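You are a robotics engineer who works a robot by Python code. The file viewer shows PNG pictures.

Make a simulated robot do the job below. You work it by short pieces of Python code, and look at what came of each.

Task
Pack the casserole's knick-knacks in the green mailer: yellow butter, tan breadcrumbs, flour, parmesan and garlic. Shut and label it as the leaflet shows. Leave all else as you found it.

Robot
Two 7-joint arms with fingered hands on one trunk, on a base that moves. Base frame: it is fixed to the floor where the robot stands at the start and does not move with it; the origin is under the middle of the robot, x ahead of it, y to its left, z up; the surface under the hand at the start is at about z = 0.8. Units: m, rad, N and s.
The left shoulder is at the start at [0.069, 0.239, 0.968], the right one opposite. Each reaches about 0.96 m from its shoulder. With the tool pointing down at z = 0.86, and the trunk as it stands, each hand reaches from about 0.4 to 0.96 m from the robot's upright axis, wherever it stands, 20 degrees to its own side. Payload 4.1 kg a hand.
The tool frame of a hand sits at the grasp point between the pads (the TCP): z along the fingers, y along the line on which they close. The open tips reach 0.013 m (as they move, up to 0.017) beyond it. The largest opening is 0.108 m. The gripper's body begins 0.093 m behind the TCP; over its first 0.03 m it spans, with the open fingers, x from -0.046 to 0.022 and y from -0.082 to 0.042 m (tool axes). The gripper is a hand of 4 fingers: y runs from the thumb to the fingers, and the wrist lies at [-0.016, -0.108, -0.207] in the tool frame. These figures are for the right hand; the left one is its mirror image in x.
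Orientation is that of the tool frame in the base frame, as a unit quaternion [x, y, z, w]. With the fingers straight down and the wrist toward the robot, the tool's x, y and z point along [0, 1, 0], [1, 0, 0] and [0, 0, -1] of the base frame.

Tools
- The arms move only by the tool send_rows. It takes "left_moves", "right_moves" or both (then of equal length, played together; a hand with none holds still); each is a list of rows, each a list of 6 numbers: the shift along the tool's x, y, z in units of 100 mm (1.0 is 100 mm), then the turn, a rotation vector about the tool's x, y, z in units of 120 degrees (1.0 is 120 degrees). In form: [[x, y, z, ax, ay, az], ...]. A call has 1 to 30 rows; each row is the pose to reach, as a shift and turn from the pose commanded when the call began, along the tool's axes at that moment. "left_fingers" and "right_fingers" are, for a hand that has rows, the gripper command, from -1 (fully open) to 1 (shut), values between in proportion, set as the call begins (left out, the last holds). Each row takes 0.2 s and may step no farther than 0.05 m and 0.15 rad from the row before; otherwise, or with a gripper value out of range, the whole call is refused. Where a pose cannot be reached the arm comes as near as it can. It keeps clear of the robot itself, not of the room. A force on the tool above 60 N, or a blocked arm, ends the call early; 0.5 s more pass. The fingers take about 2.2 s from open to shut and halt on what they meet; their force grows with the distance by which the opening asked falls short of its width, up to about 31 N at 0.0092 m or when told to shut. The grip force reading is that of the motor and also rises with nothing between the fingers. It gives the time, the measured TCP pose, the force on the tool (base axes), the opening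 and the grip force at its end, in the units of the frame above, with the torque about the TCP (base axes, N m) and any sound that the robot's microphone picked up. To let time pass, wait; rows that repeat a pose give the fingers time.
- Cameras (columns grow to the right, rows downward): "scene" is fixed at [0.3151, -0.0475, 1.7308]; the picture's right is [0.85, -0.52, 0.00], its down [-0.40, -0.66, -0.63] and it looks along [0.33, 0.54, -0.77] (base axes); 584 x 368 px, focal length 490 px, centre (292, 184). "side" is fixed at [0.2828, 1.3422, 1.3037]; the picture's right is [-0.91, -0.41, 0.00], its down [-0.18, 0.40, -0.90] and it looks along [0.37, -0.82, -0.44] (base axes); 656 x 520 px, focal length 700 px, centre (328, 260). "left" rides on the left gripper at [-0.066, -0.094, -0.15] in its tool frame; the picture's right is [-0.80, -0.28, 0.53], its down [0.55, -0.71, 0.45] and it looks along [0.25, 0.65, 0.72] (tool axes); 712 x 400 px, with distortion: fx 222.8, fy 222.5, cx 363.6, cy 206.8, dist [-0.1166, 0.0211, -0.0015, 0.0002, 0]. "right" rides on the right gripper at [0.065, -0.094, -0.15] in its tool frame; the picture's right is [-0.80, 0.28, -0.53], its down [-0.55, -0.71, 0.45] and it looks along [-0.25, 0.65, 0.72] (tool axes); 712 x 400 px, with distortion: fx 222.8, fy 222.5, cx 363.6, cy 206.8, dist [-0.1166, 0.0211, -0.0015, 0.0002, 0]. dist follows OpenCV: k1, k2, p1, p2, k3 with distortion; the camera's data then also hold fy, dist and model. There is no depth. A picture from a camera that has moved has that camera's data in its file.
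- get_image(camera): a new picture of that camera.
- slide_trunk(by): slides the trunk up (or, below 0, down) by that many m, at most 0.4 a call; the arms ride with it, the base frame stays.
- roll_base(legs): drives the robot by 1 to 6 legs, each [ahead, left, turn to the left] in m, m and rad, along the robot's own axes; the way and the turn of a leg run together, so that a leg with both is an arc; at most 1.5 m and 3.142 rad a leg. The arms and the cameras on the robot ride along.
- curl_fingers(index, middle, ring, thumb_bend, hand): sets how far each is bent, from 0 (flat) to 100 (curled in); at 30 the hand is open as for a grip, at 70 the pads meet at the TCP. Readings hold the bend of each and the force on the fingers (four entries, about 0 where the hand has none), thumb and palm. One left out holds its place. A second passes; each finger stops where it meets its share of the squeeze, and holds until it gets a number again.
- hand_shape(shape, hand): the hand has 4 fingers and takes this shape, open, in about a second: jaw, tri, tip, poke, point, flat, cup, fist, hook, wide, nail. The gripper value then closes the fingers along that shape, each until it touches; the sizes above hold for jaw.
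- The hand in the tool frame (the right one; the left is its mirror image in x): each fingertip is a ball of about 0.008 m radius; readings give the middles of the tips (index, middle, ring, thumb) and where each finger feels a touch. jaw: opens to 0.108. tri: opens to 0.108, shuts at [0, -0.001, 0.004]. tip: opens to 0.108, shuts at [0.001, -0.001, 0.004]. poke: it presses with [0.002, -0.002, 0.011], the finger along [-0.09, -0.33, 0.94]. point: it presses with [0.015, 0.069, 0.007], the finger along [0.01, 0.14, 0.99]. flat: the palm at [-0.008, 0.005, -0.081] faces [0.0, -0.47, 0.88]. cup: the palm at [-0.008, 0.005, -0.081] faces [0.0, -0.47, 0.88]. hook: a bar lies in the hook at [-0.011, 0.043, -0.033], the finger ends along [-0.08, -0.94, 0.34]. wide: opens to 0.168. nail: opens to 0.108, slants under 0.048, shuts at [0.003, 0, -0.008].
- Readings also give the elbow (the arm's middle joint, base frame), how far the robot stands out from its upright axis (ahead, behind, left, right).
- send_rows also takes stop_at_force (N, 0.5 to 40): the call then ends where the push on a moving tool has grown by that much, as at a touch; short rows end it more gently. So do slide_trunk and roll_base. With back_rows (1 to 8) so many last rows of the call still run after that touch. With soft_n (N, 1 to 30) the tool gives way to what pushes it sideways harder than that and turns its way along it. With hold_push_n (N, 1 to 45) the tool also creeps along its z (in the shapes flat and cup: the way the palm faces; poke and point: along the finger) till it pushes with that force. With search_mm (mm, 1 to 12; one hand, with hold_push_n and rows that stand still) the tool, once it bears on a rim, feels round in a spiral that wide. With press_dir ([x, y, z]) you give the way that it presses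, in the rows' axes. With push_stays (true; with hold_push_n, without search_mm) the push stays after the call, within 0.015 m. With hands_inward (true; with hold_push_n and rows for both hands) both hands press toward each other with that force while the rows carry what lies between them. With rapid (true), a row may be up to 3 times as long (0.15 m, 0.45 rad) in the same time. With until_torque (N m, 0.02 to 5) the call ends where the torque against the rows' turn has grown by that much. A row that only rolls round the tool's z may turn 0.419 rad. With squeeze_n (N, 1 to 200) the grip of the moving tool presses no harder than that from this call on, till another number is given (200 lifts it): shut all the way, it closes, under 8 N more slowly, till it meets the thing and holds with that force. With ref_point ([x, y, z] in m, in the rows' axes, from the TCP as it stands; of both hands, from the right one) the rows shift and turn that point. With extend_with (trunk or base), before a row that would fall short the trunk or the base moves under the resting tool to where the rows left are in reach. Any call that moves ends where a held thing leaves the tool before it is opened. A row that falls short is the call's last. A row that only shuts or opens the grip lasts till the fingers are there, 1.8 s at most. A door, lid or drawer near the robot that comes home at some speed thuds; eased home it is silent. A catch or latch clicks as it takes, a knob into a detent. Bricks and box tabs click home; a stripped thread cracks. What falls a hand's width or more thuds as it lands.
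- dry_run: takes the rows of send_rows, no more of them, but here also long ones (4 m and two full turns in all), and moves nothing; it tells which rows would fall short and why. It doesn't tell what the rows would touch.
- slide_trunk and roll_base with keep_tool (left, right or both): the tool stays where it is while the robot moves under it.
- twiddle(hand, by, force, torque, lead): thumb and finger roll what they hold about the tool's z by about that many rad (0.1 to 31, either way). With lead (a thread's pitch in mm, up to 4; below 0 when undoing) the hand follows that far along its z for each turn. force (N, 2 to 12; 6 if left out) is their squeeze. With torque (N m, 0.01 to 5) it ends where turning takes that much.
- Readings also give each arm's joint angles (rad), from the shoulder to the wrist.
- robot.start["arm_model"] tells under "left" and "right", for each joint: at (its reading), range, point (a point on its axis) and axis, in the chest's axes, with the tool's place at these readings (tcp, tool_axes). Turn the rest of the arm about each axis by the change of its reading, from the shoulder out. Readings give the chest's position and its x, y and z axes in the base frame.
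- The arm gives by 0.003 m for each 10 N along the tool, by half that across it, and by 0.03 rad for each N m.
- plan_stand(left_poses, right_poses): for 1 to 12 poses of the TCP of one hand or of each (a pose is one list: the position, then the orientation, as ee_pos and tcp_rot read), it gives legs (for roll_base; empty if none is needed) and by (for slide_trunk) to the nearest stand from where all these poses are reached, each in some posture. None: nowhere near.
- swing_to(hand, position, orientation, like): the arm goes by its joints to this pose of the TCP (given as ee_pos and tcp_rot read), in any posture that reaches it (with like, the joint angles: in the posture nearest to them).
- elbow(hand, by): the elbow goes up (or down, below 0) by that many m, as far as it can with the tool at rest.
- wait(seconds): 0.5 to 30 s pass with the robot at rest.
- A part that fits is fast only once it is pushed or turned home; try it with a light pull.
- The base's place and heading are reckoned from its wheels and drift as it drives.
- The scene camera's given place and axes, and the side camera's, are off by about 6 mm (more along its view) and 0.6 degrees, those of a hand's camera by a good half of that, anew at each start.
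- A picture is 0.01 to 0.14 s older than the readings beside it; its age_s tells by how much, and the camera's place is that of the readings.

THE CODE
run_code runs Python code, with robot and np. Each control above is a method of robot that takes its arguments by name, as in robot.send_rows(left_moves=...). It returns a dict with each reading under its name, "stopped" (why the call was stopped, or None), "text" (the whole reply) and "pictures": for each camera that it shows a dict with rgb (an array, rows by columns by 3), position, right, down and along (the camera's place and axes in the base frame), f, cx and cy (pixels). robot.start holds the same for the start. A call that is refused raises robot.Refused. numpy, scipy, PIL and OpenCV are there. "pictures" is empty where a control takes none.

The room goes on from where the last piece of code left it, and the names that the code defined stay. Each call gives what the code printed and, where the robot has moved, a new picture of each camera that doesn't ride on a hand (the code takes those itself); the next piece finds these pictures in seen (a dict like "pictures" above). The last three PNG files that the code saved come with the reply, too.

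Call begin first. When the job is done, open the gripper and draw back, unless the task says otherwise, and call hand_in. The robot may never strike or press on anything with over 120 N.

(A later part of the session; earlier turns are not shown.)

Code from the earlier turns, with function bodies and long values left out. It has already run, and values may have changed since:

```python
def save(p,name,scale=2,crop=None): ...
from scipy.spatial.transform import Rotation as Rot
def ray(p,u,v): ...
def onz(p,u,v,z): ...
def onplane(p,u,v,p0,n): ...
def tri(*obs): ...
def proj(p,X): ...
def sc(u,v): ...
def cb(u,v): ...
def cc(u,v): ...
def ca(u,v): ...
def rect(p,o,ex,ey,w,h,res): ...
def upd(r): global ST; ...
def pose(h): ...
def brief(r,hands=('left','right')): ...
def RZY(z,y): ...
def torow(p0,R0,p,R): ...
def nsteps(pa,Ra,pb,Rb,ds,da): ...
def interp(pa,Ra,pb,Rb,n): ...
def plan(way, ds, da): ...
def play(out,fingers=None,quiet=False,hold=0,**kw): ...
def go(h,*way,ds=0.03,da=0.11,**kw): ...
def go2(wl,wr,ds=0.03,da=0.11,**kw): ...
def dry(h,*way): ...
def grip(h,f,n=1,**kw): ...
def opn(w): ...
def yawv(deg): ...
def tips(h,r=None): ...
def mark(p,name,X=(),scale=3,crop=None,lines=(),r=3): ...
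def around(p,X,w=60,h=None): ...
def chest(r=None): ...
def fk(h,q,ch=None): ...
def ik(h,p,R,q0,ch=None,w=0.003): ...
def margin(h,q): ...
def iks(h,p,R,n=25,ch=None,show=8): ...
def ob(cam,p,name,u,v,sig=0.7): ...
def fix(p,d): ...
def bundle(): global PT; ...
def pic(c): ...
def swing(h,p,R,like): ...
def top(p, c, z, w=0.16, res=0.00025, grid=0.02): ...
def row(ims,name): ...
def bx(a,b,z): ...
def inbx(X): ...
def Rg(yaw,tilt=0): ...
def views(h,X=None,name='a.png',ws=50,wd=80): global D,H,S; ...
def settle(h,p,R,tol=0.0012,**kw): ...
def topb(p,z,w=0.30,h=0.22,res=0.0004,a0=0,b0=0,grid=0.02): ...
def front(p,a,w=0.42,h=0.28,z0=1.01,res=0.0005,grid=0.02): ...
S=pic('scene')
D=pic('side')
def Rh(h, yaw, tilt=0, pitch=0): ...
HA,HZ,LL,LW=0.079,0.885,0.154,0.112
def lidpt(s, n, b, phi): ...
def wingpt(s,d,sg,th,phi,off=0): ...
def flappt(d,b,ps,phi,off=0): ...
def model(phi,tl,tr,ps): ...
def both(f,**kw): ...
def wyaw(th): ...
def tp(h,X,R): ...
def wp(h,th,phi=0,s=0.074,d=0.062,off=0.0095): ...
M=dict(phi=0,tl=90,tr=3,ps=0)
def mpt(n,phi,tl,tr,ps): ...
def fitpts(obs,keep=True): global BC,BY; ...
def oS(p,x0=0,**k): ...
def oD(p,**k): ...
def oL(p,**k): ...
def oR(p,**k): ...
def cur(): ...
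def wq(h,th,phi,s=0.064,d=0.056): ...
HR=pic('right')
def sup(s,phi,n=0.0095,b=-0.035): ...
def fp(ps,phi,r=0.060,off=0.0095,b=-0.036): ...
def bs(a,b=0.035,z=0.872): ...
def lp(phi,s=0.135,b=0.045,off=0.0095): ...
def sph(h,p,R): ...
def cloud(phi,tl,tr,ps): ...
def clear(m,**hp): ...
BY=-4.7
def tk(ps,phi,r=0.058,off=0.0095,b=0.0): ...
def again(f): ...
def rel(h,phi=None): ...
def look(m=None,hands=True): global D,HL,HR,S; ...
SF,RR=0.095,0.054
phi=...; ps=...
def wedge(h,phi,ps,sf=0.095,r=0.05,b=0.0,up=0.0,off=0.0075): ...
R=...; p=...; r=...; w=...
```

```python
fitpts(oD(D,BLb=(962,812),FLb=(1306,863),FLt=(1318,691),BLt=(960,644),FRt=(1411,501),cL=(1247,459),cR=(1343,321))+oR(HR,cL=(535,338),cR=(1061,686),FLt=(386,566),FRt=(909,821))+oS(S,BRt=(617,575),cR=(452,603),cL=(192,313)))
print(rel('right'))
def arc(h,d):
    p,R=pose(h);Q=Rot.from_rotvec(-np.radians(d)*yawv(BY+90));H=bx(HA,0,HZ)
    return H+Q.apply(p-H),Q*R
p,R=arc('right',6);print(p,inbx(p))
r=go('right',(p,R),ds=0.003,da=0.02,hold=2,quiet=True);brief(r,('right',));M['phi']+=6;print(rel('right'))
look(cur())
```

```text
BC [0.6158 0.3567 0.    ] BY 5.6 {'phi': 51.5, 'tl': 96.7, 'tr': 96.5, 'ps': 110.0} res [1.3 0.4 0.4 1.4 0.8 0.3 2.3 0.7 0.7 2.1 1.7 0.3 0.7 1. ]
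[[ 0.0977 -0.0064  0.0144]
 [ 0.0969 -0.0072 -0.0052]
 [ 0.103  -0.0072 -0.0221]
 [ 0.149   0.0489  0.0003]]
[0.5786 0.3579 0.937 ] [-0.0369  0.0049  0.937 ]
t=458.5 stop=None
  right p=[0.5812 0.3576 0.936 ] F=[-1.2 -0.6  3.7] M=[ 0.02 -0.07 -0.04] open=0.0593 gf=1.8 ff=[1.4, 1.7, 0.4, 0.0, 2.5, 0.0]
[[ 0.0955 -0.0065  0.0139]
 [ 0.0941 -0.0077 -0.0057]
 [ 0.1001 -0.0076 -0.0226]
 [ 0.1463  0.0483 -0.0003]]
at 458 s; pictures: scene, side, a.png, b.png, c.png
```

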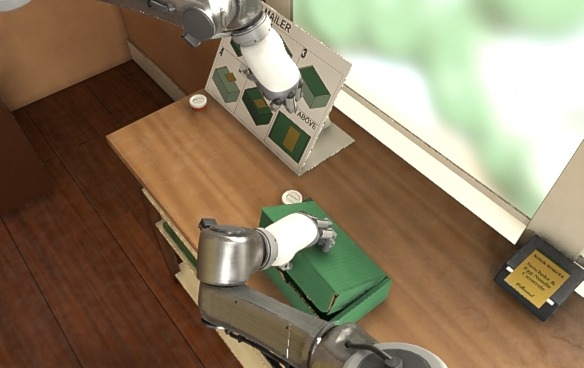

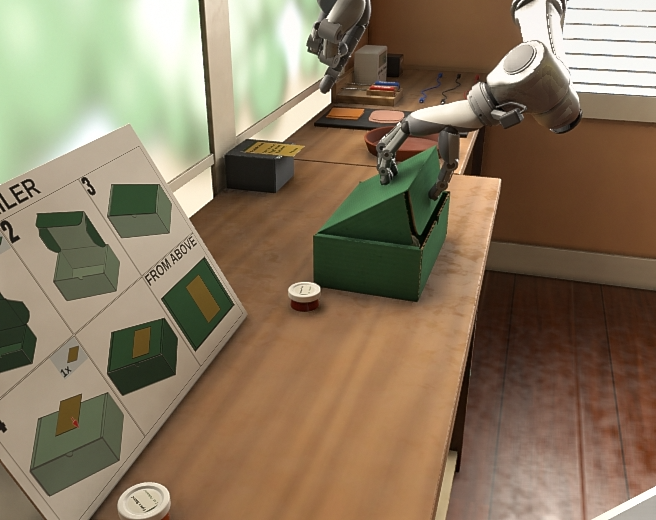

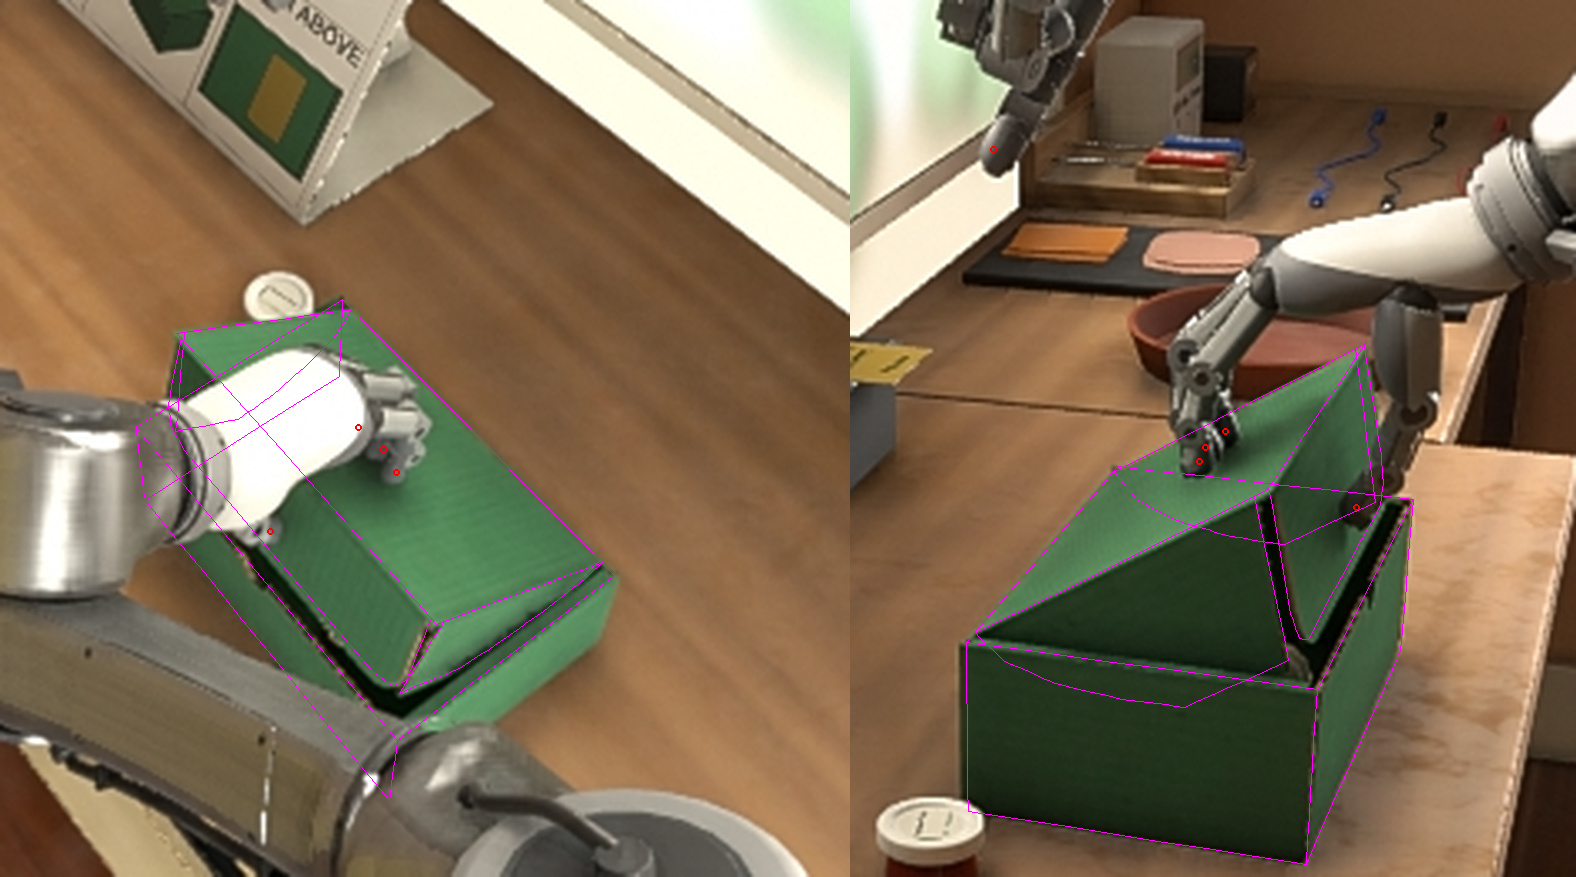

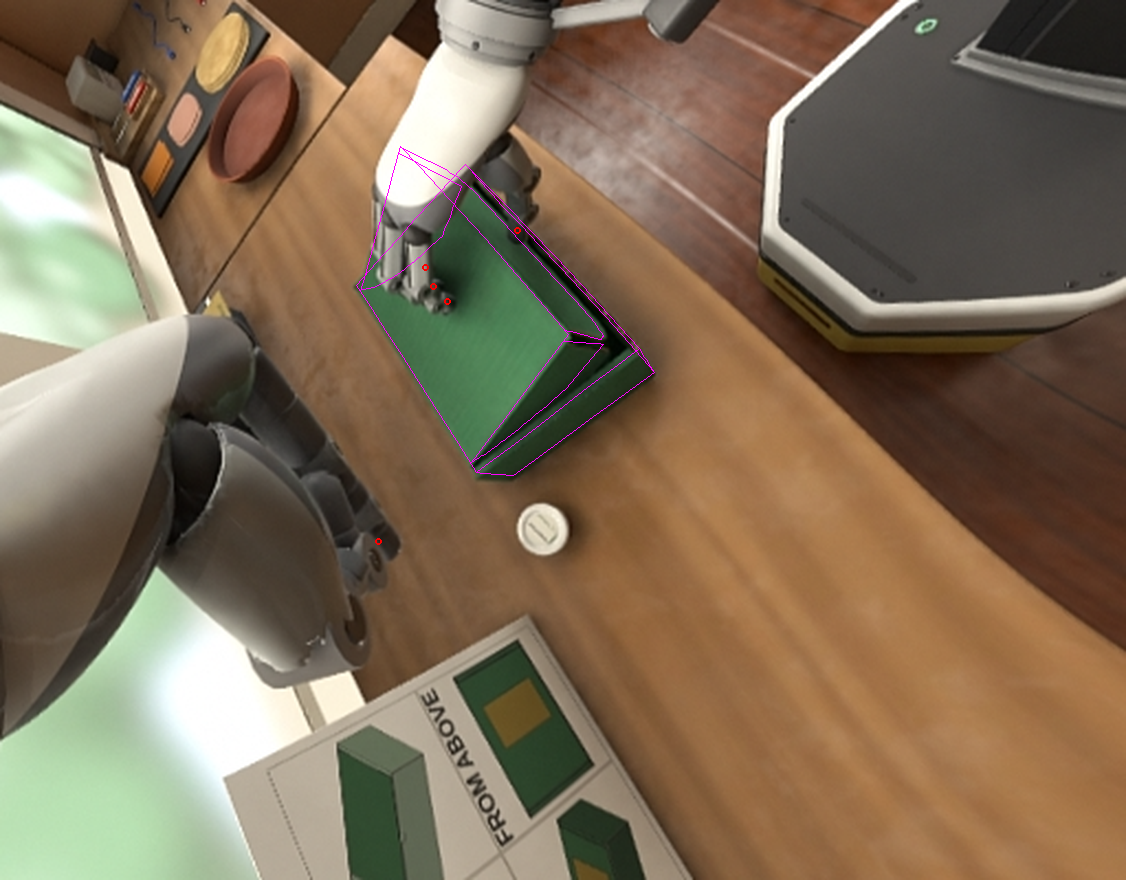

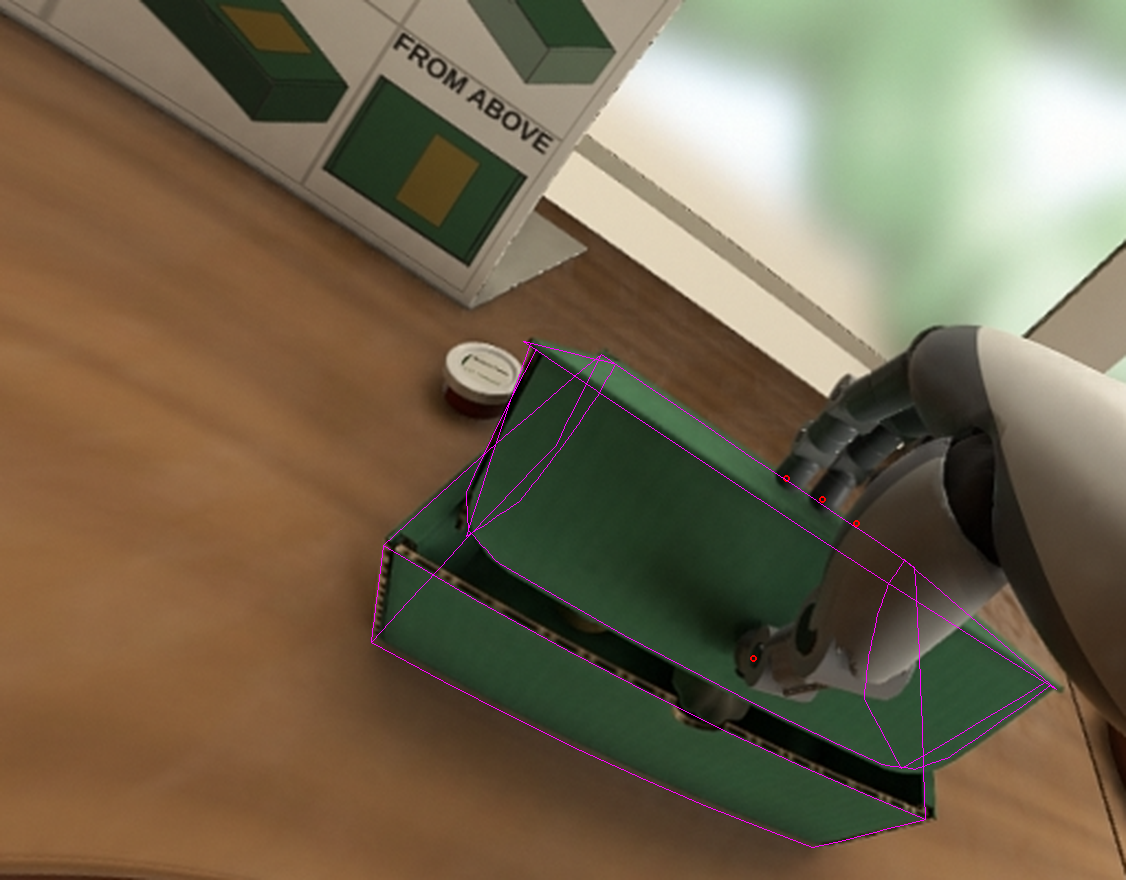

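```python
r=go('right',arc('right',5),arc('right',10.5),ds=0.003,da=0.02,hold=2,quiet=True,stop_at_force=4);brief(r,('right',));M['phi']+=10.5;print(rel('right'),[inbx(x) for x in tips('right')],r['right_elbow'],r['right_joint angles'])
look(cur())
```

```text
t=461.4 stop=None
  right p=[0.5717 0.3564 0.913 ] F=[-1.6  1.4  2.1] M=[ 0.02 -0.05  0.  ] open=0.0599 gf=2.7 ff=[1.0, 0.7, 0.4, 0.1, 2.0, 0.0]
[[ 0.0971 -0.0043  0.0137]
 [ 0.0956 -0.0056 -0.0059]
 [ 0.1016 -0.0055 -0.0228]
 [ 0.1477  0.0506 -0.0007]] [array([-0.0093,  0.0137,  0.9254]), array([-0.0075, -0.0059,  0.926 ]), array([-0.0131, -0.0228,  0.9283]), array([-0.0769, -0.0007,  0.8936])] [0.4517, 0.0184, 1.1953] [1.318, 0.586, -1.93, 2.016, 0.054, -1.571, 2.203]
at 461 s; pictures: scene, side, a.png, b.png, c.png
```

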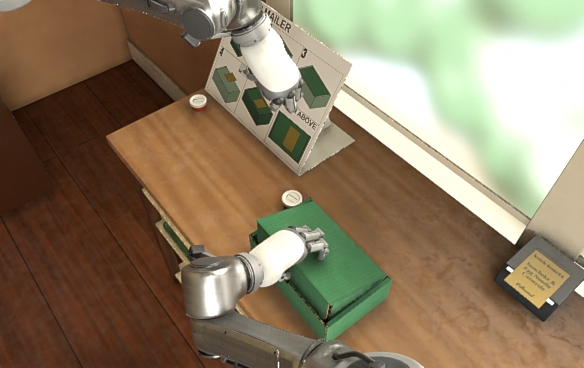

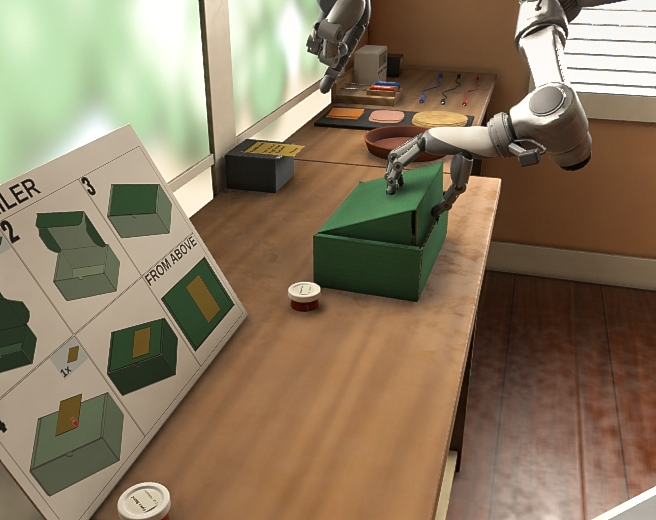

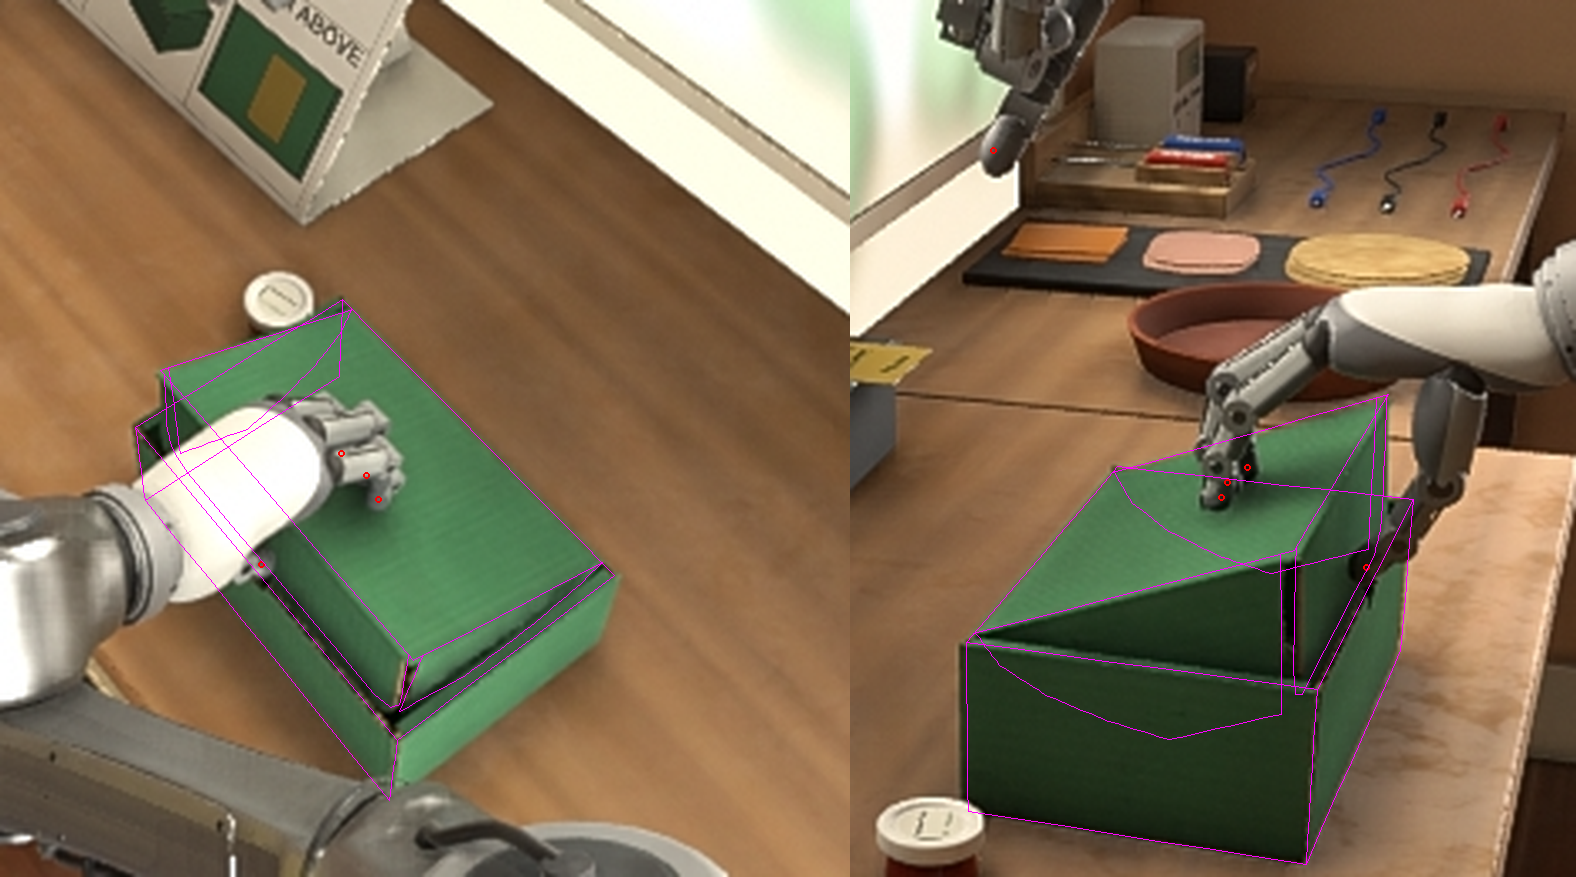

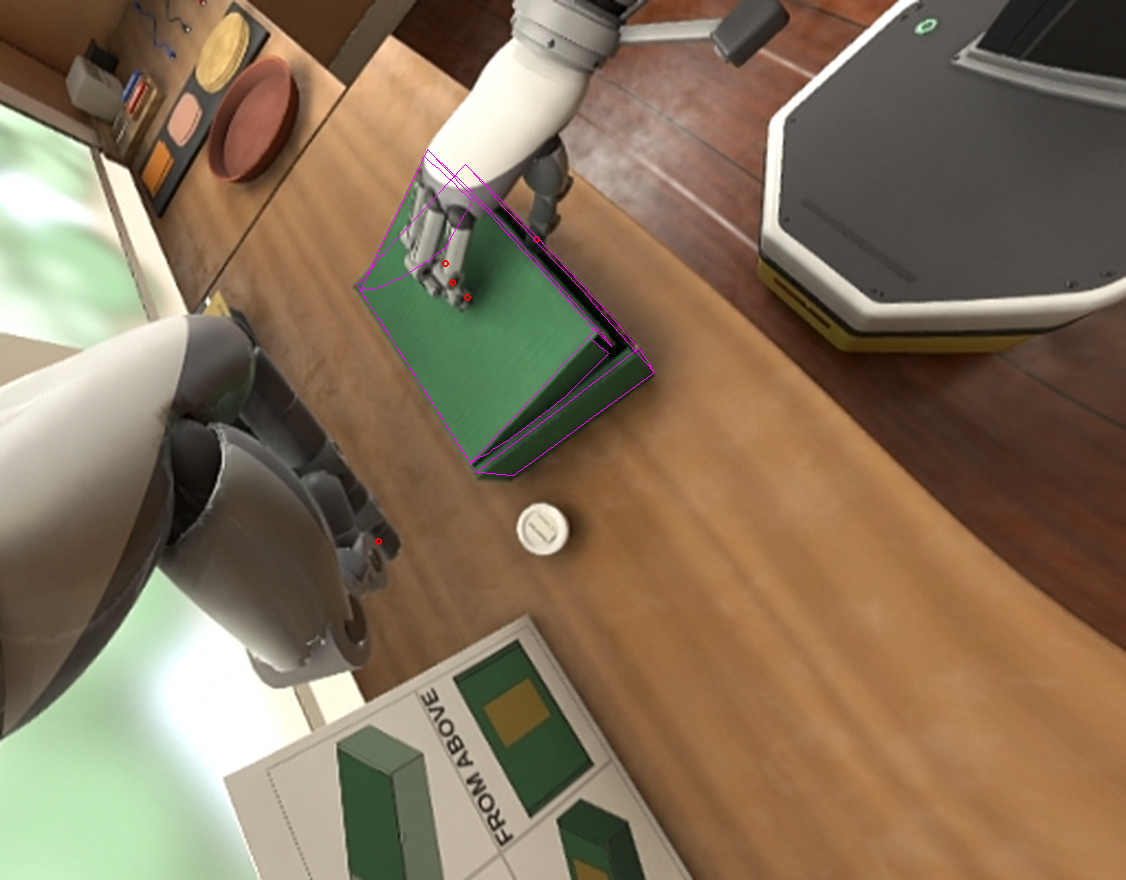

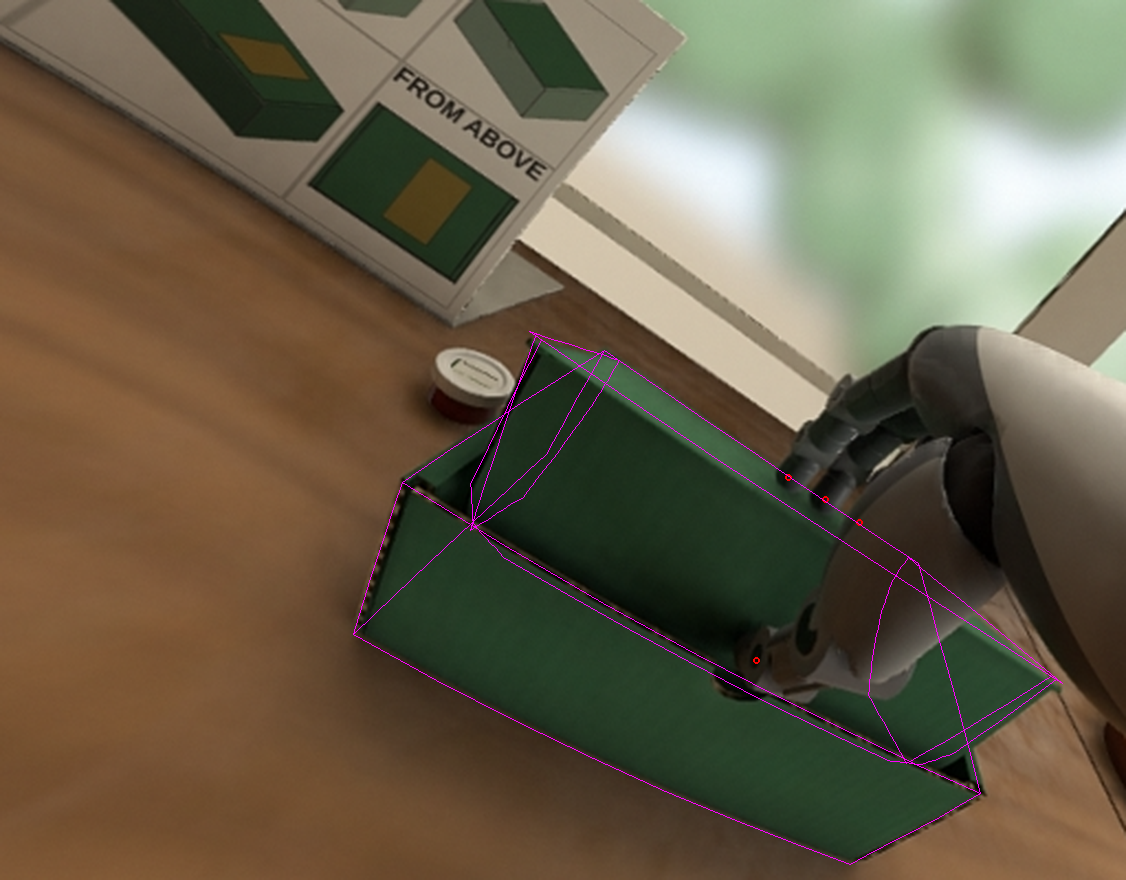

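```python
M['phi']=69
RL=Rh('left',80,0,-25)
X1=lidpt(0.125,-0.05,0.085,69);X2=lidpt(0.125,-0.005,0.08,69)
dry('left',tp('left',X1+[0,0.04,0.06],RL),tp('left',X1,RL),tp('left',X2,RL),tp('left',lidpt(0.125,-0.005,0.08,91),RL))
go('left',tp('left',X1+[0,0.04,0.06],RL),tp('left',X1,RL))
look(cur())
```

```text
every row is in reach
left fingertips at the last pose, as now bent (base frame): [[0.562, 0.431, 0.887], [0.567, 0.46, 0.934], [0.581, 0.471, 0.941], [0.552, 0.452, 0.928]]
t=464.1 stop=None
  left p=[0.5892 0.4421 0.9782] F=[-0.6 -0.2 -0.2] M=[ 0.    0.04 -0.08] open=0.0000 gf=0.0 ff=[0.0, 0.0, 0.0, 0.1, 0.0, 0.0]
  err left [-0.0004  0.0019 -0.0014] 0.002 elbow [0.2802, 0.8168, 1.2135] q [ 1.15  0.95 -1.22  1.73  2.2  -0.55 -0.92]
at 464 s; pictures: scene, side, a.png, b.png, c.png
```

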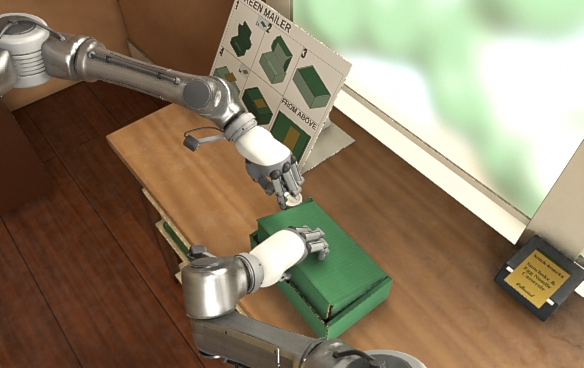

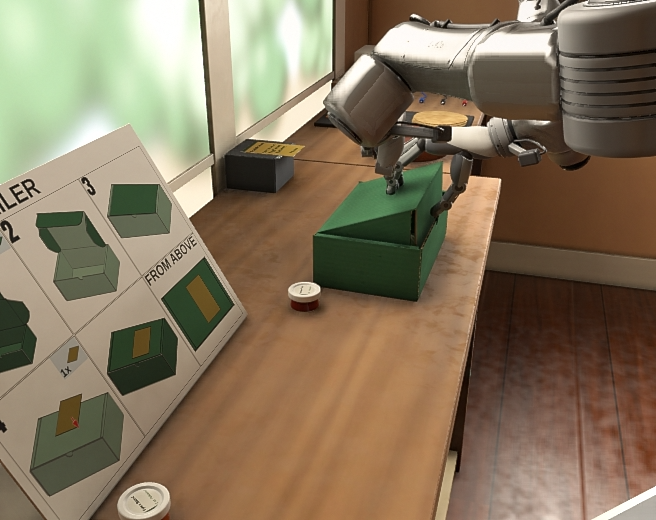

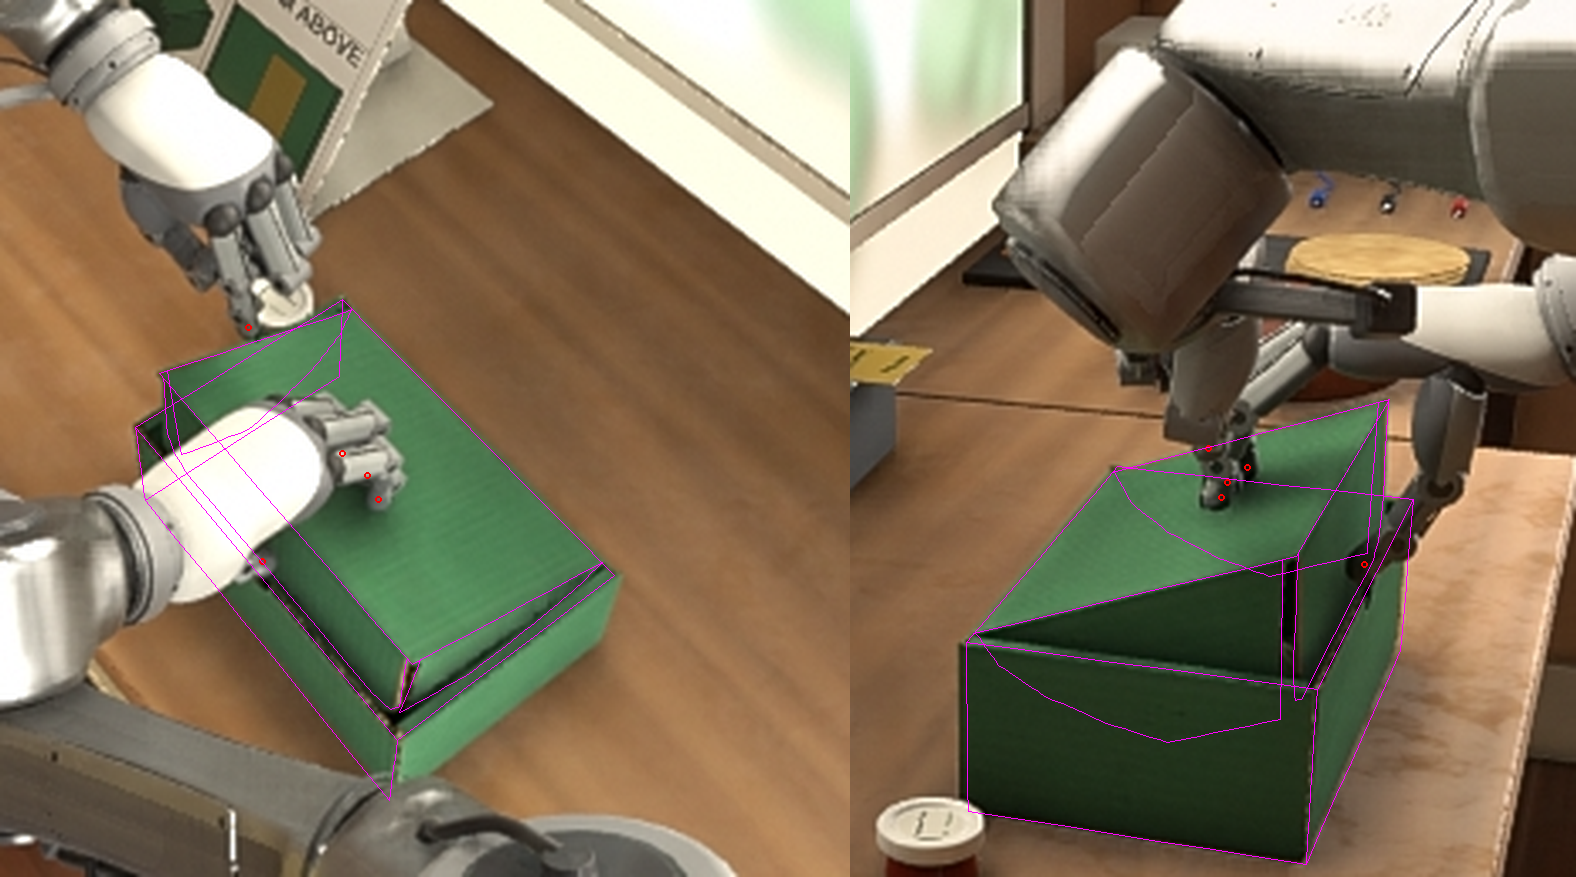

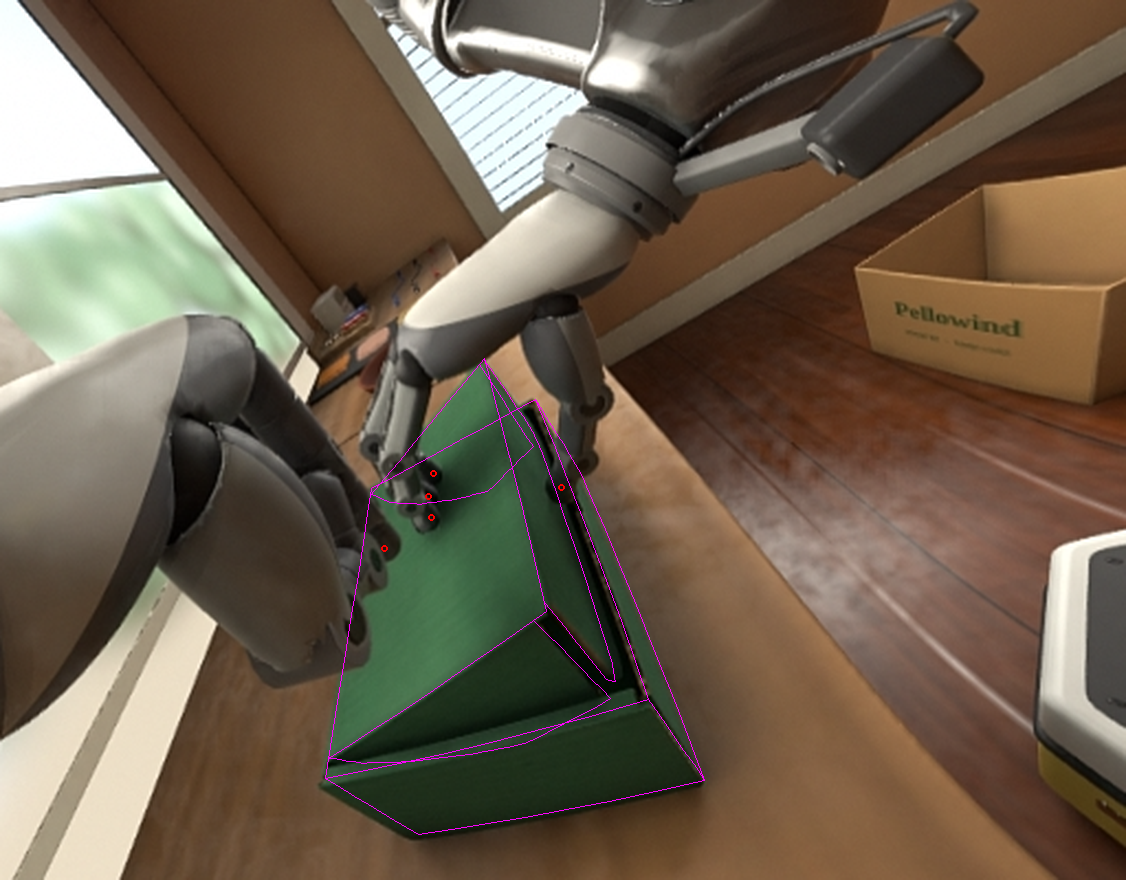

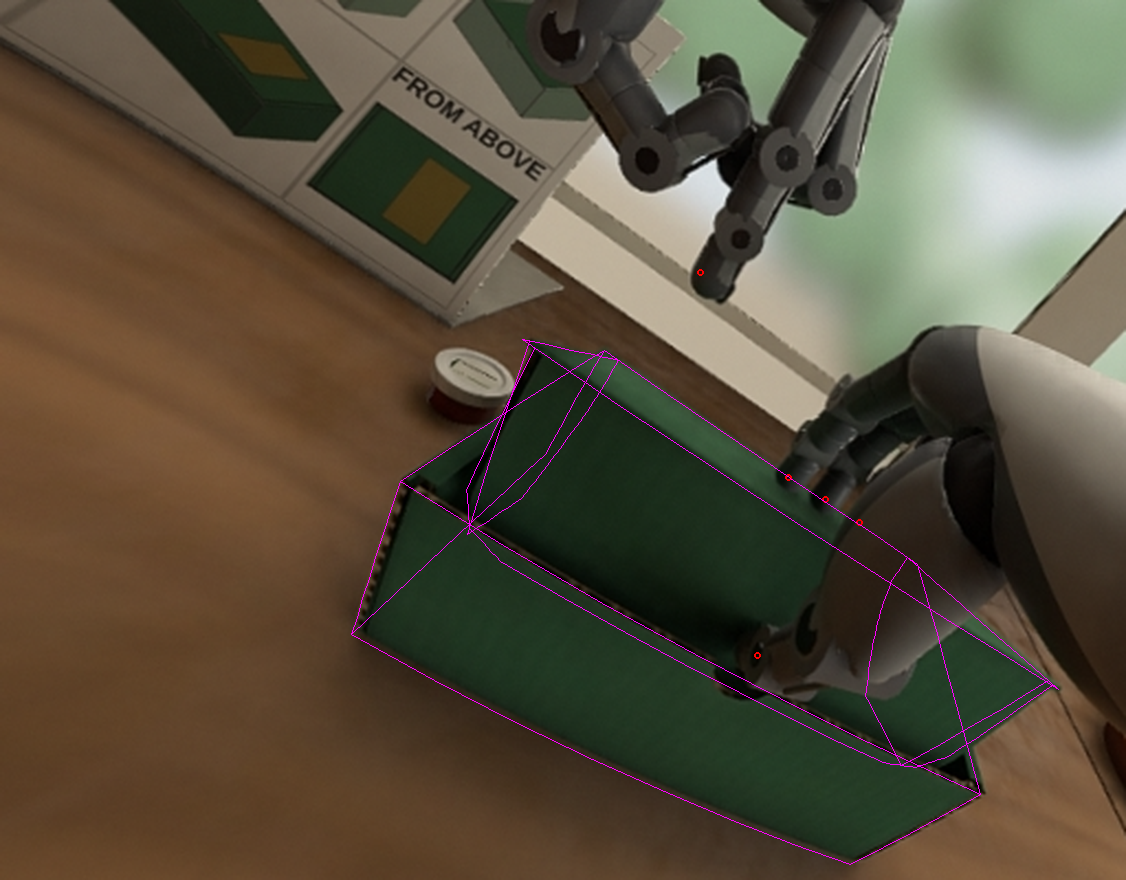

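```python
X2=lidpt(0.125,-0.0065,0.075,69)
r=go('left',tp('left',X2,RL),ds=0.005,stop_at_force=2.5,hold=1)
print(rel('left')[0])
p,R=pose('right')
r=again(lambda: go('right',(p+[0,0,0.007]-0.002*yawv(BY),R),ds=0.002,fingers=opn(0.078),hold=2))
print(rel('right'),[inbx(x) for x in tips('right')])
look(cur())
```

```text
t=466.6 stop=None
  left p=[0.5757 0.427  0.9382] F=[ 0.4 -0.5  1.3] M=[-0.02 -0.02  0.02] open=0.0000 gf=0.1 ff=[0.7, 0.0, 0.0, 0.0, 0.1, 0.1]
  err left [ 0.0006 -0.0017 -0.0008] 0.002 elbow [0.2813, 0.8137, 1.1886] q [ 1.1   0.92 -1.25  1.75  2.14 -0.48 -0.92]
[ 0.1238 -0.0059  0.0731]
t=468.0 stop=None
  right p=[0.5714 0.3552 0.9217] F=[ 0.3 -0.9  0.3] M=[-0.03  0.   -0.01] open=0.0764 gf=0.1 ff=[0.1, 0.0, 0.1, 0.1, 0.1, 0.0]
  err right [ 0.0016 -0.0007  0.0021] 0.0 elbow [0.4531, 0.0167, 1.2006] q [ 1.34  0.59 -1.93  2.04  0.07 -1.58  2.2 ]
[[ 0.0938 -0.0215  0.0124]
 [ 0.0945 -0.0213 -0.006 ]
 [ 0.0963 -0.025  -0.0236]
 [ 0.1587  0.0456 -0.0023]] [array([-0.0008,  0.0124,  0.9387]), array([-0.0016, -0.006 ,  0.9388]), array([-0.0019, -0.0236,  0.9428]), array([-0.0855, -0.0023,  0.8993])]
at 468 s; pictures: scene, side, a.png, b.png, c.png
```

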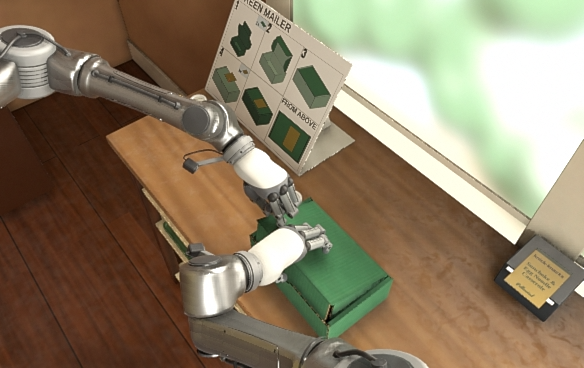

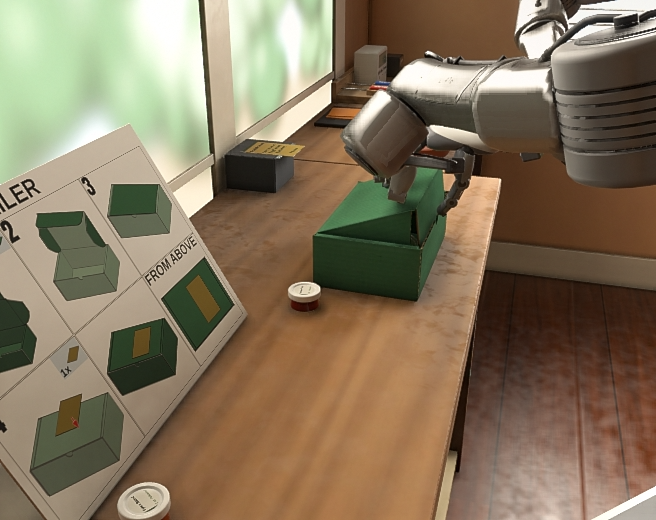

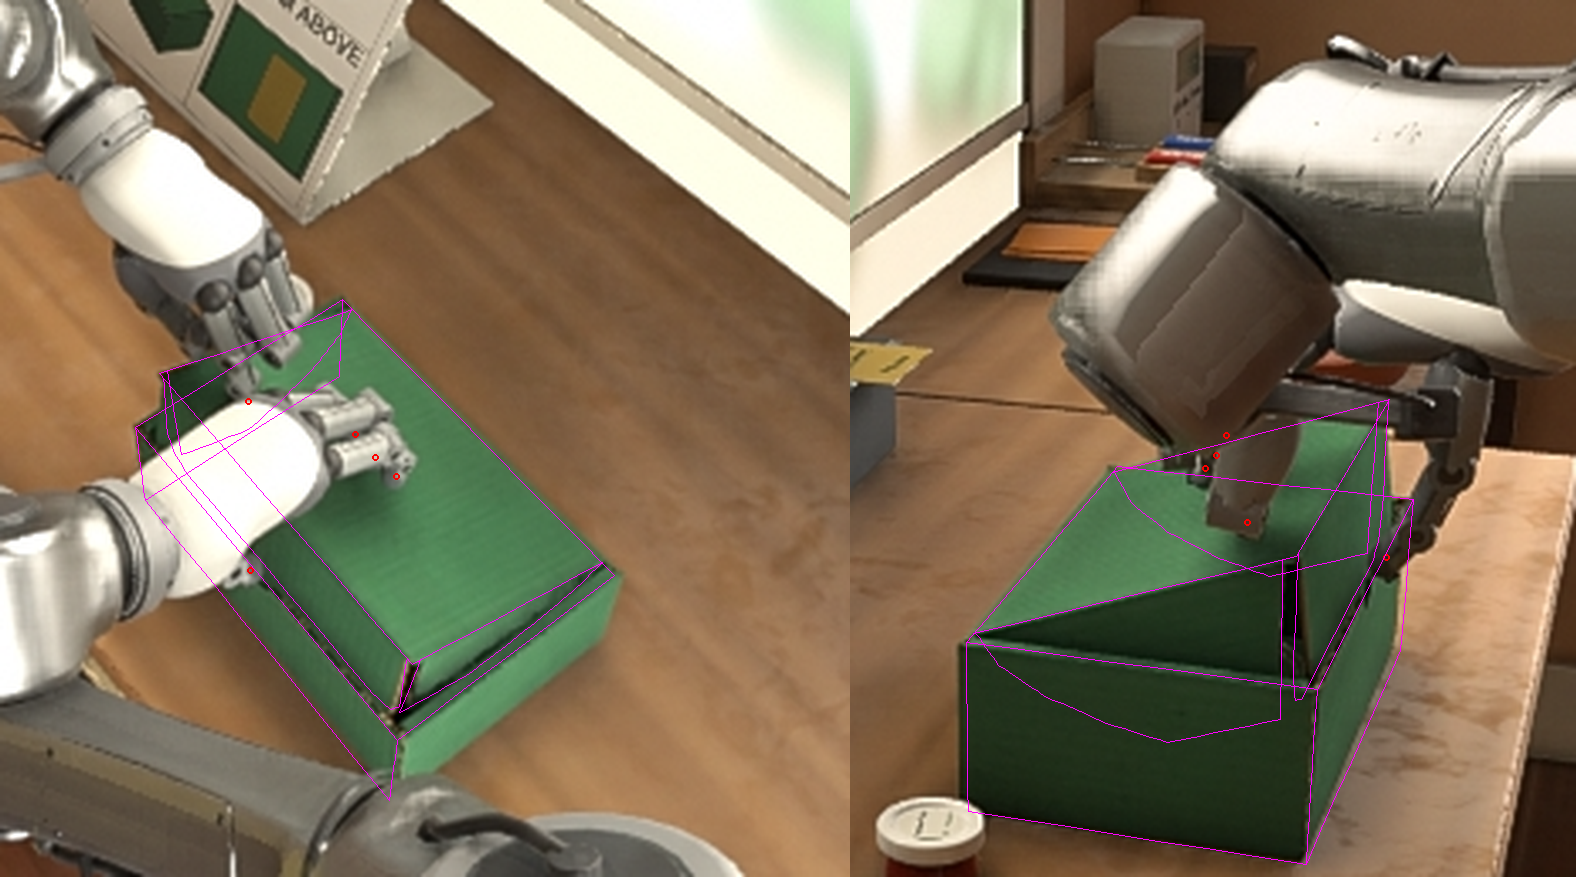

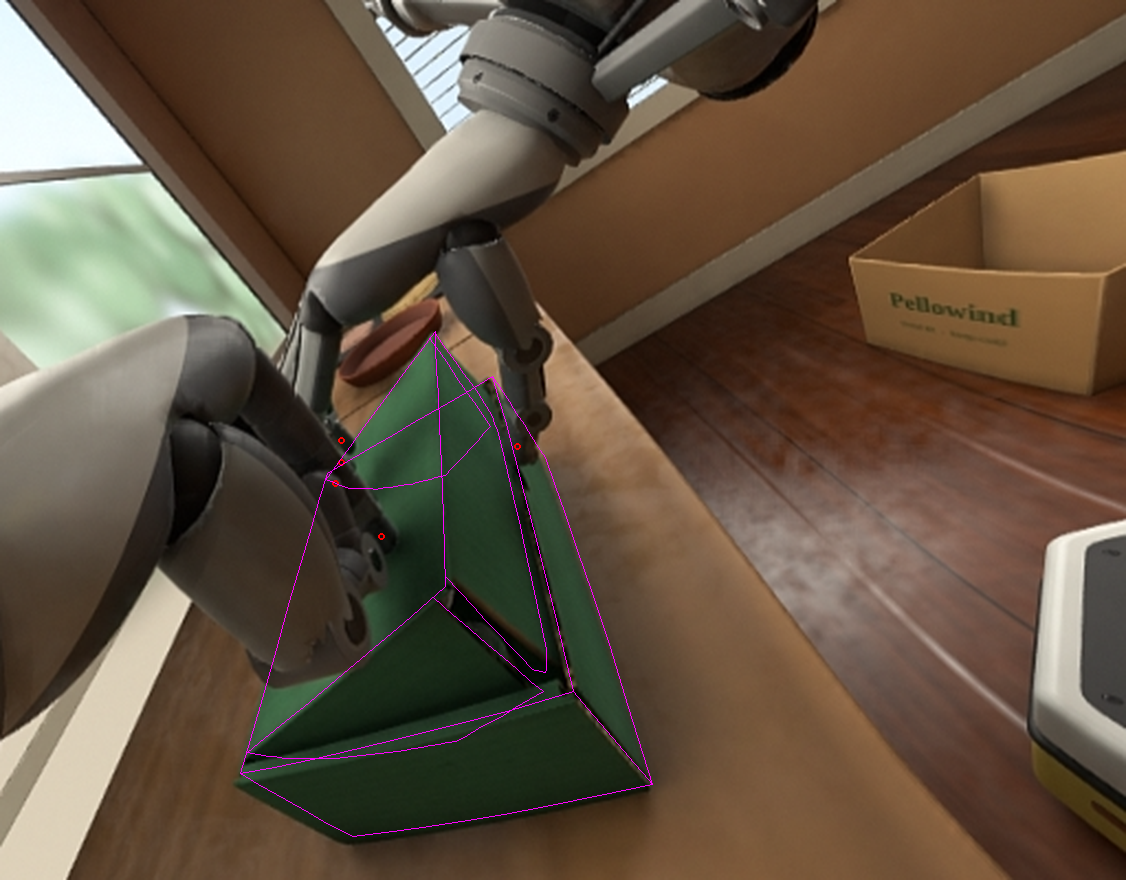

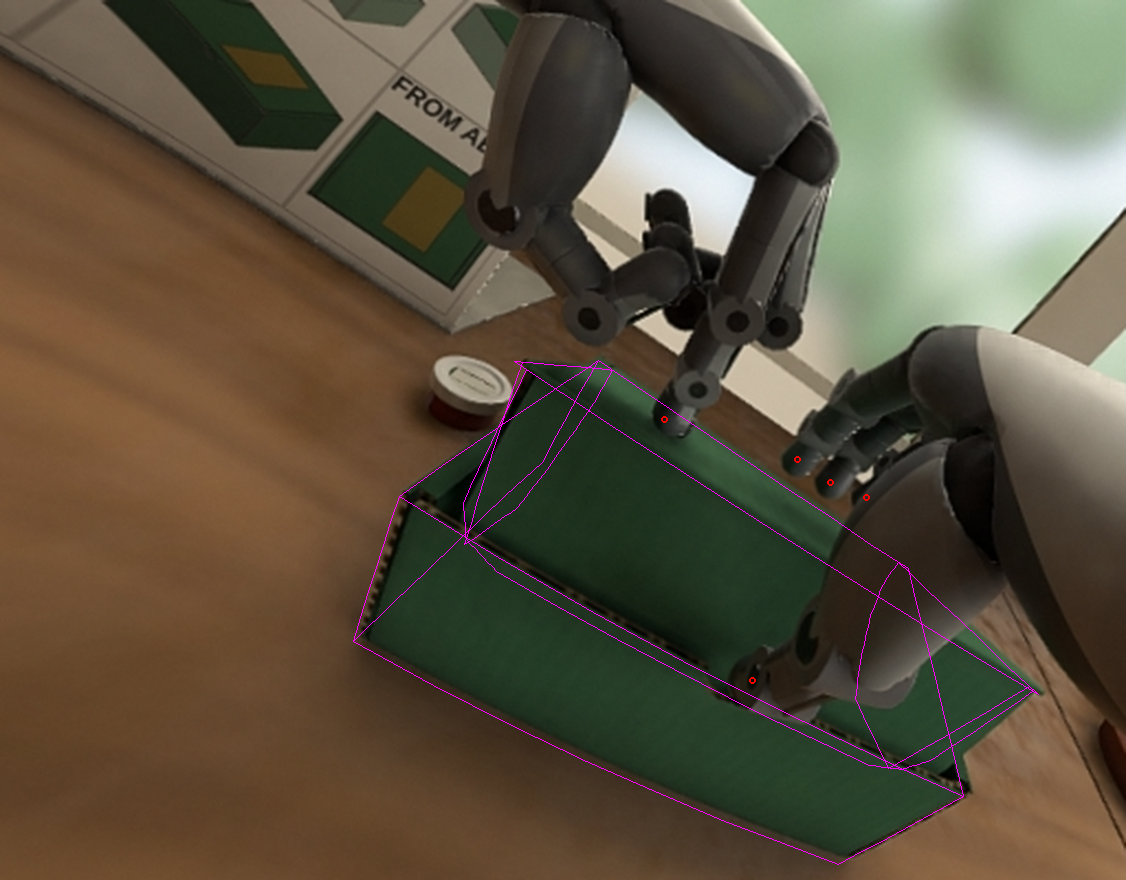

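```python
p,R=pose('right')
go('right',(p+[-0.008,-0.01,0.05],R),(p+[0.0,-0.13,0.10],Rh('right',20,0,-15)),ds=0.02)
for ph in [76,83,88]:
    r=go('left',tp('left',lidpt(0.125,-0.0065,0.074,ph),RL),ds=0.004,stop_at_force=5,hold=1,quiet=True);brief(r,('left',))
    print([l for l in r['text'].split('\n') if 'sound' in l.lower() or 'click' in l.lower()])
    M['phi']=ph
    if r['stopped']: break
M['ps']=93
look(cur())
```

```text
t=470.5 stop=None
  right p=[0.5704 0.2256 1.0219] F=[0.6 0.1 0.7] M=[0.   0.01 0.02] open=0.0765 gf=0.0 ff=[0.0, 0.0, 0.0, 0.1, 0.0, 0.0]
  err right [-0.001   0.0004  0.0002] 0.007 elbow [0.3731, -0.1583, 1.3326] q [ 1.52  1.2  -1.94  2.31  0.16 -0.91  1.84]
t=471.9 stop=None
  left p=[0.5699 0.4276 0.9249] F=[0.1 0.7 1. ] M=[-0.02  0.01 -0.01] open=0.0000 gf=0.1 ff=[1.7, 0.1, 0.0, 0.1, 0.0, 0.0]
[]
t=473.2 stop=None
  left p=[0.566  0.4272 0.9101] F=[ 0.7 -0.3  0.3] M=[0.   0.   0.01] open=0.0000 gf=0.1 ff=[0.6, 0.0, 0.0, 0.1, 0.0, 0.1]
[]
t=474.2 stop=None
  left p=[0.5658 0.4269 0.8978] F=[0.6 0.2 0.9] M=[0.   0.02 0.03] open=0.0000 gf=0.1 ff=[1.2, 0.0, 0.0, 0.1, 0.1, 0.0]
[]
at 474 s; pictures: scene, side, a.png, b.png, c.png
```

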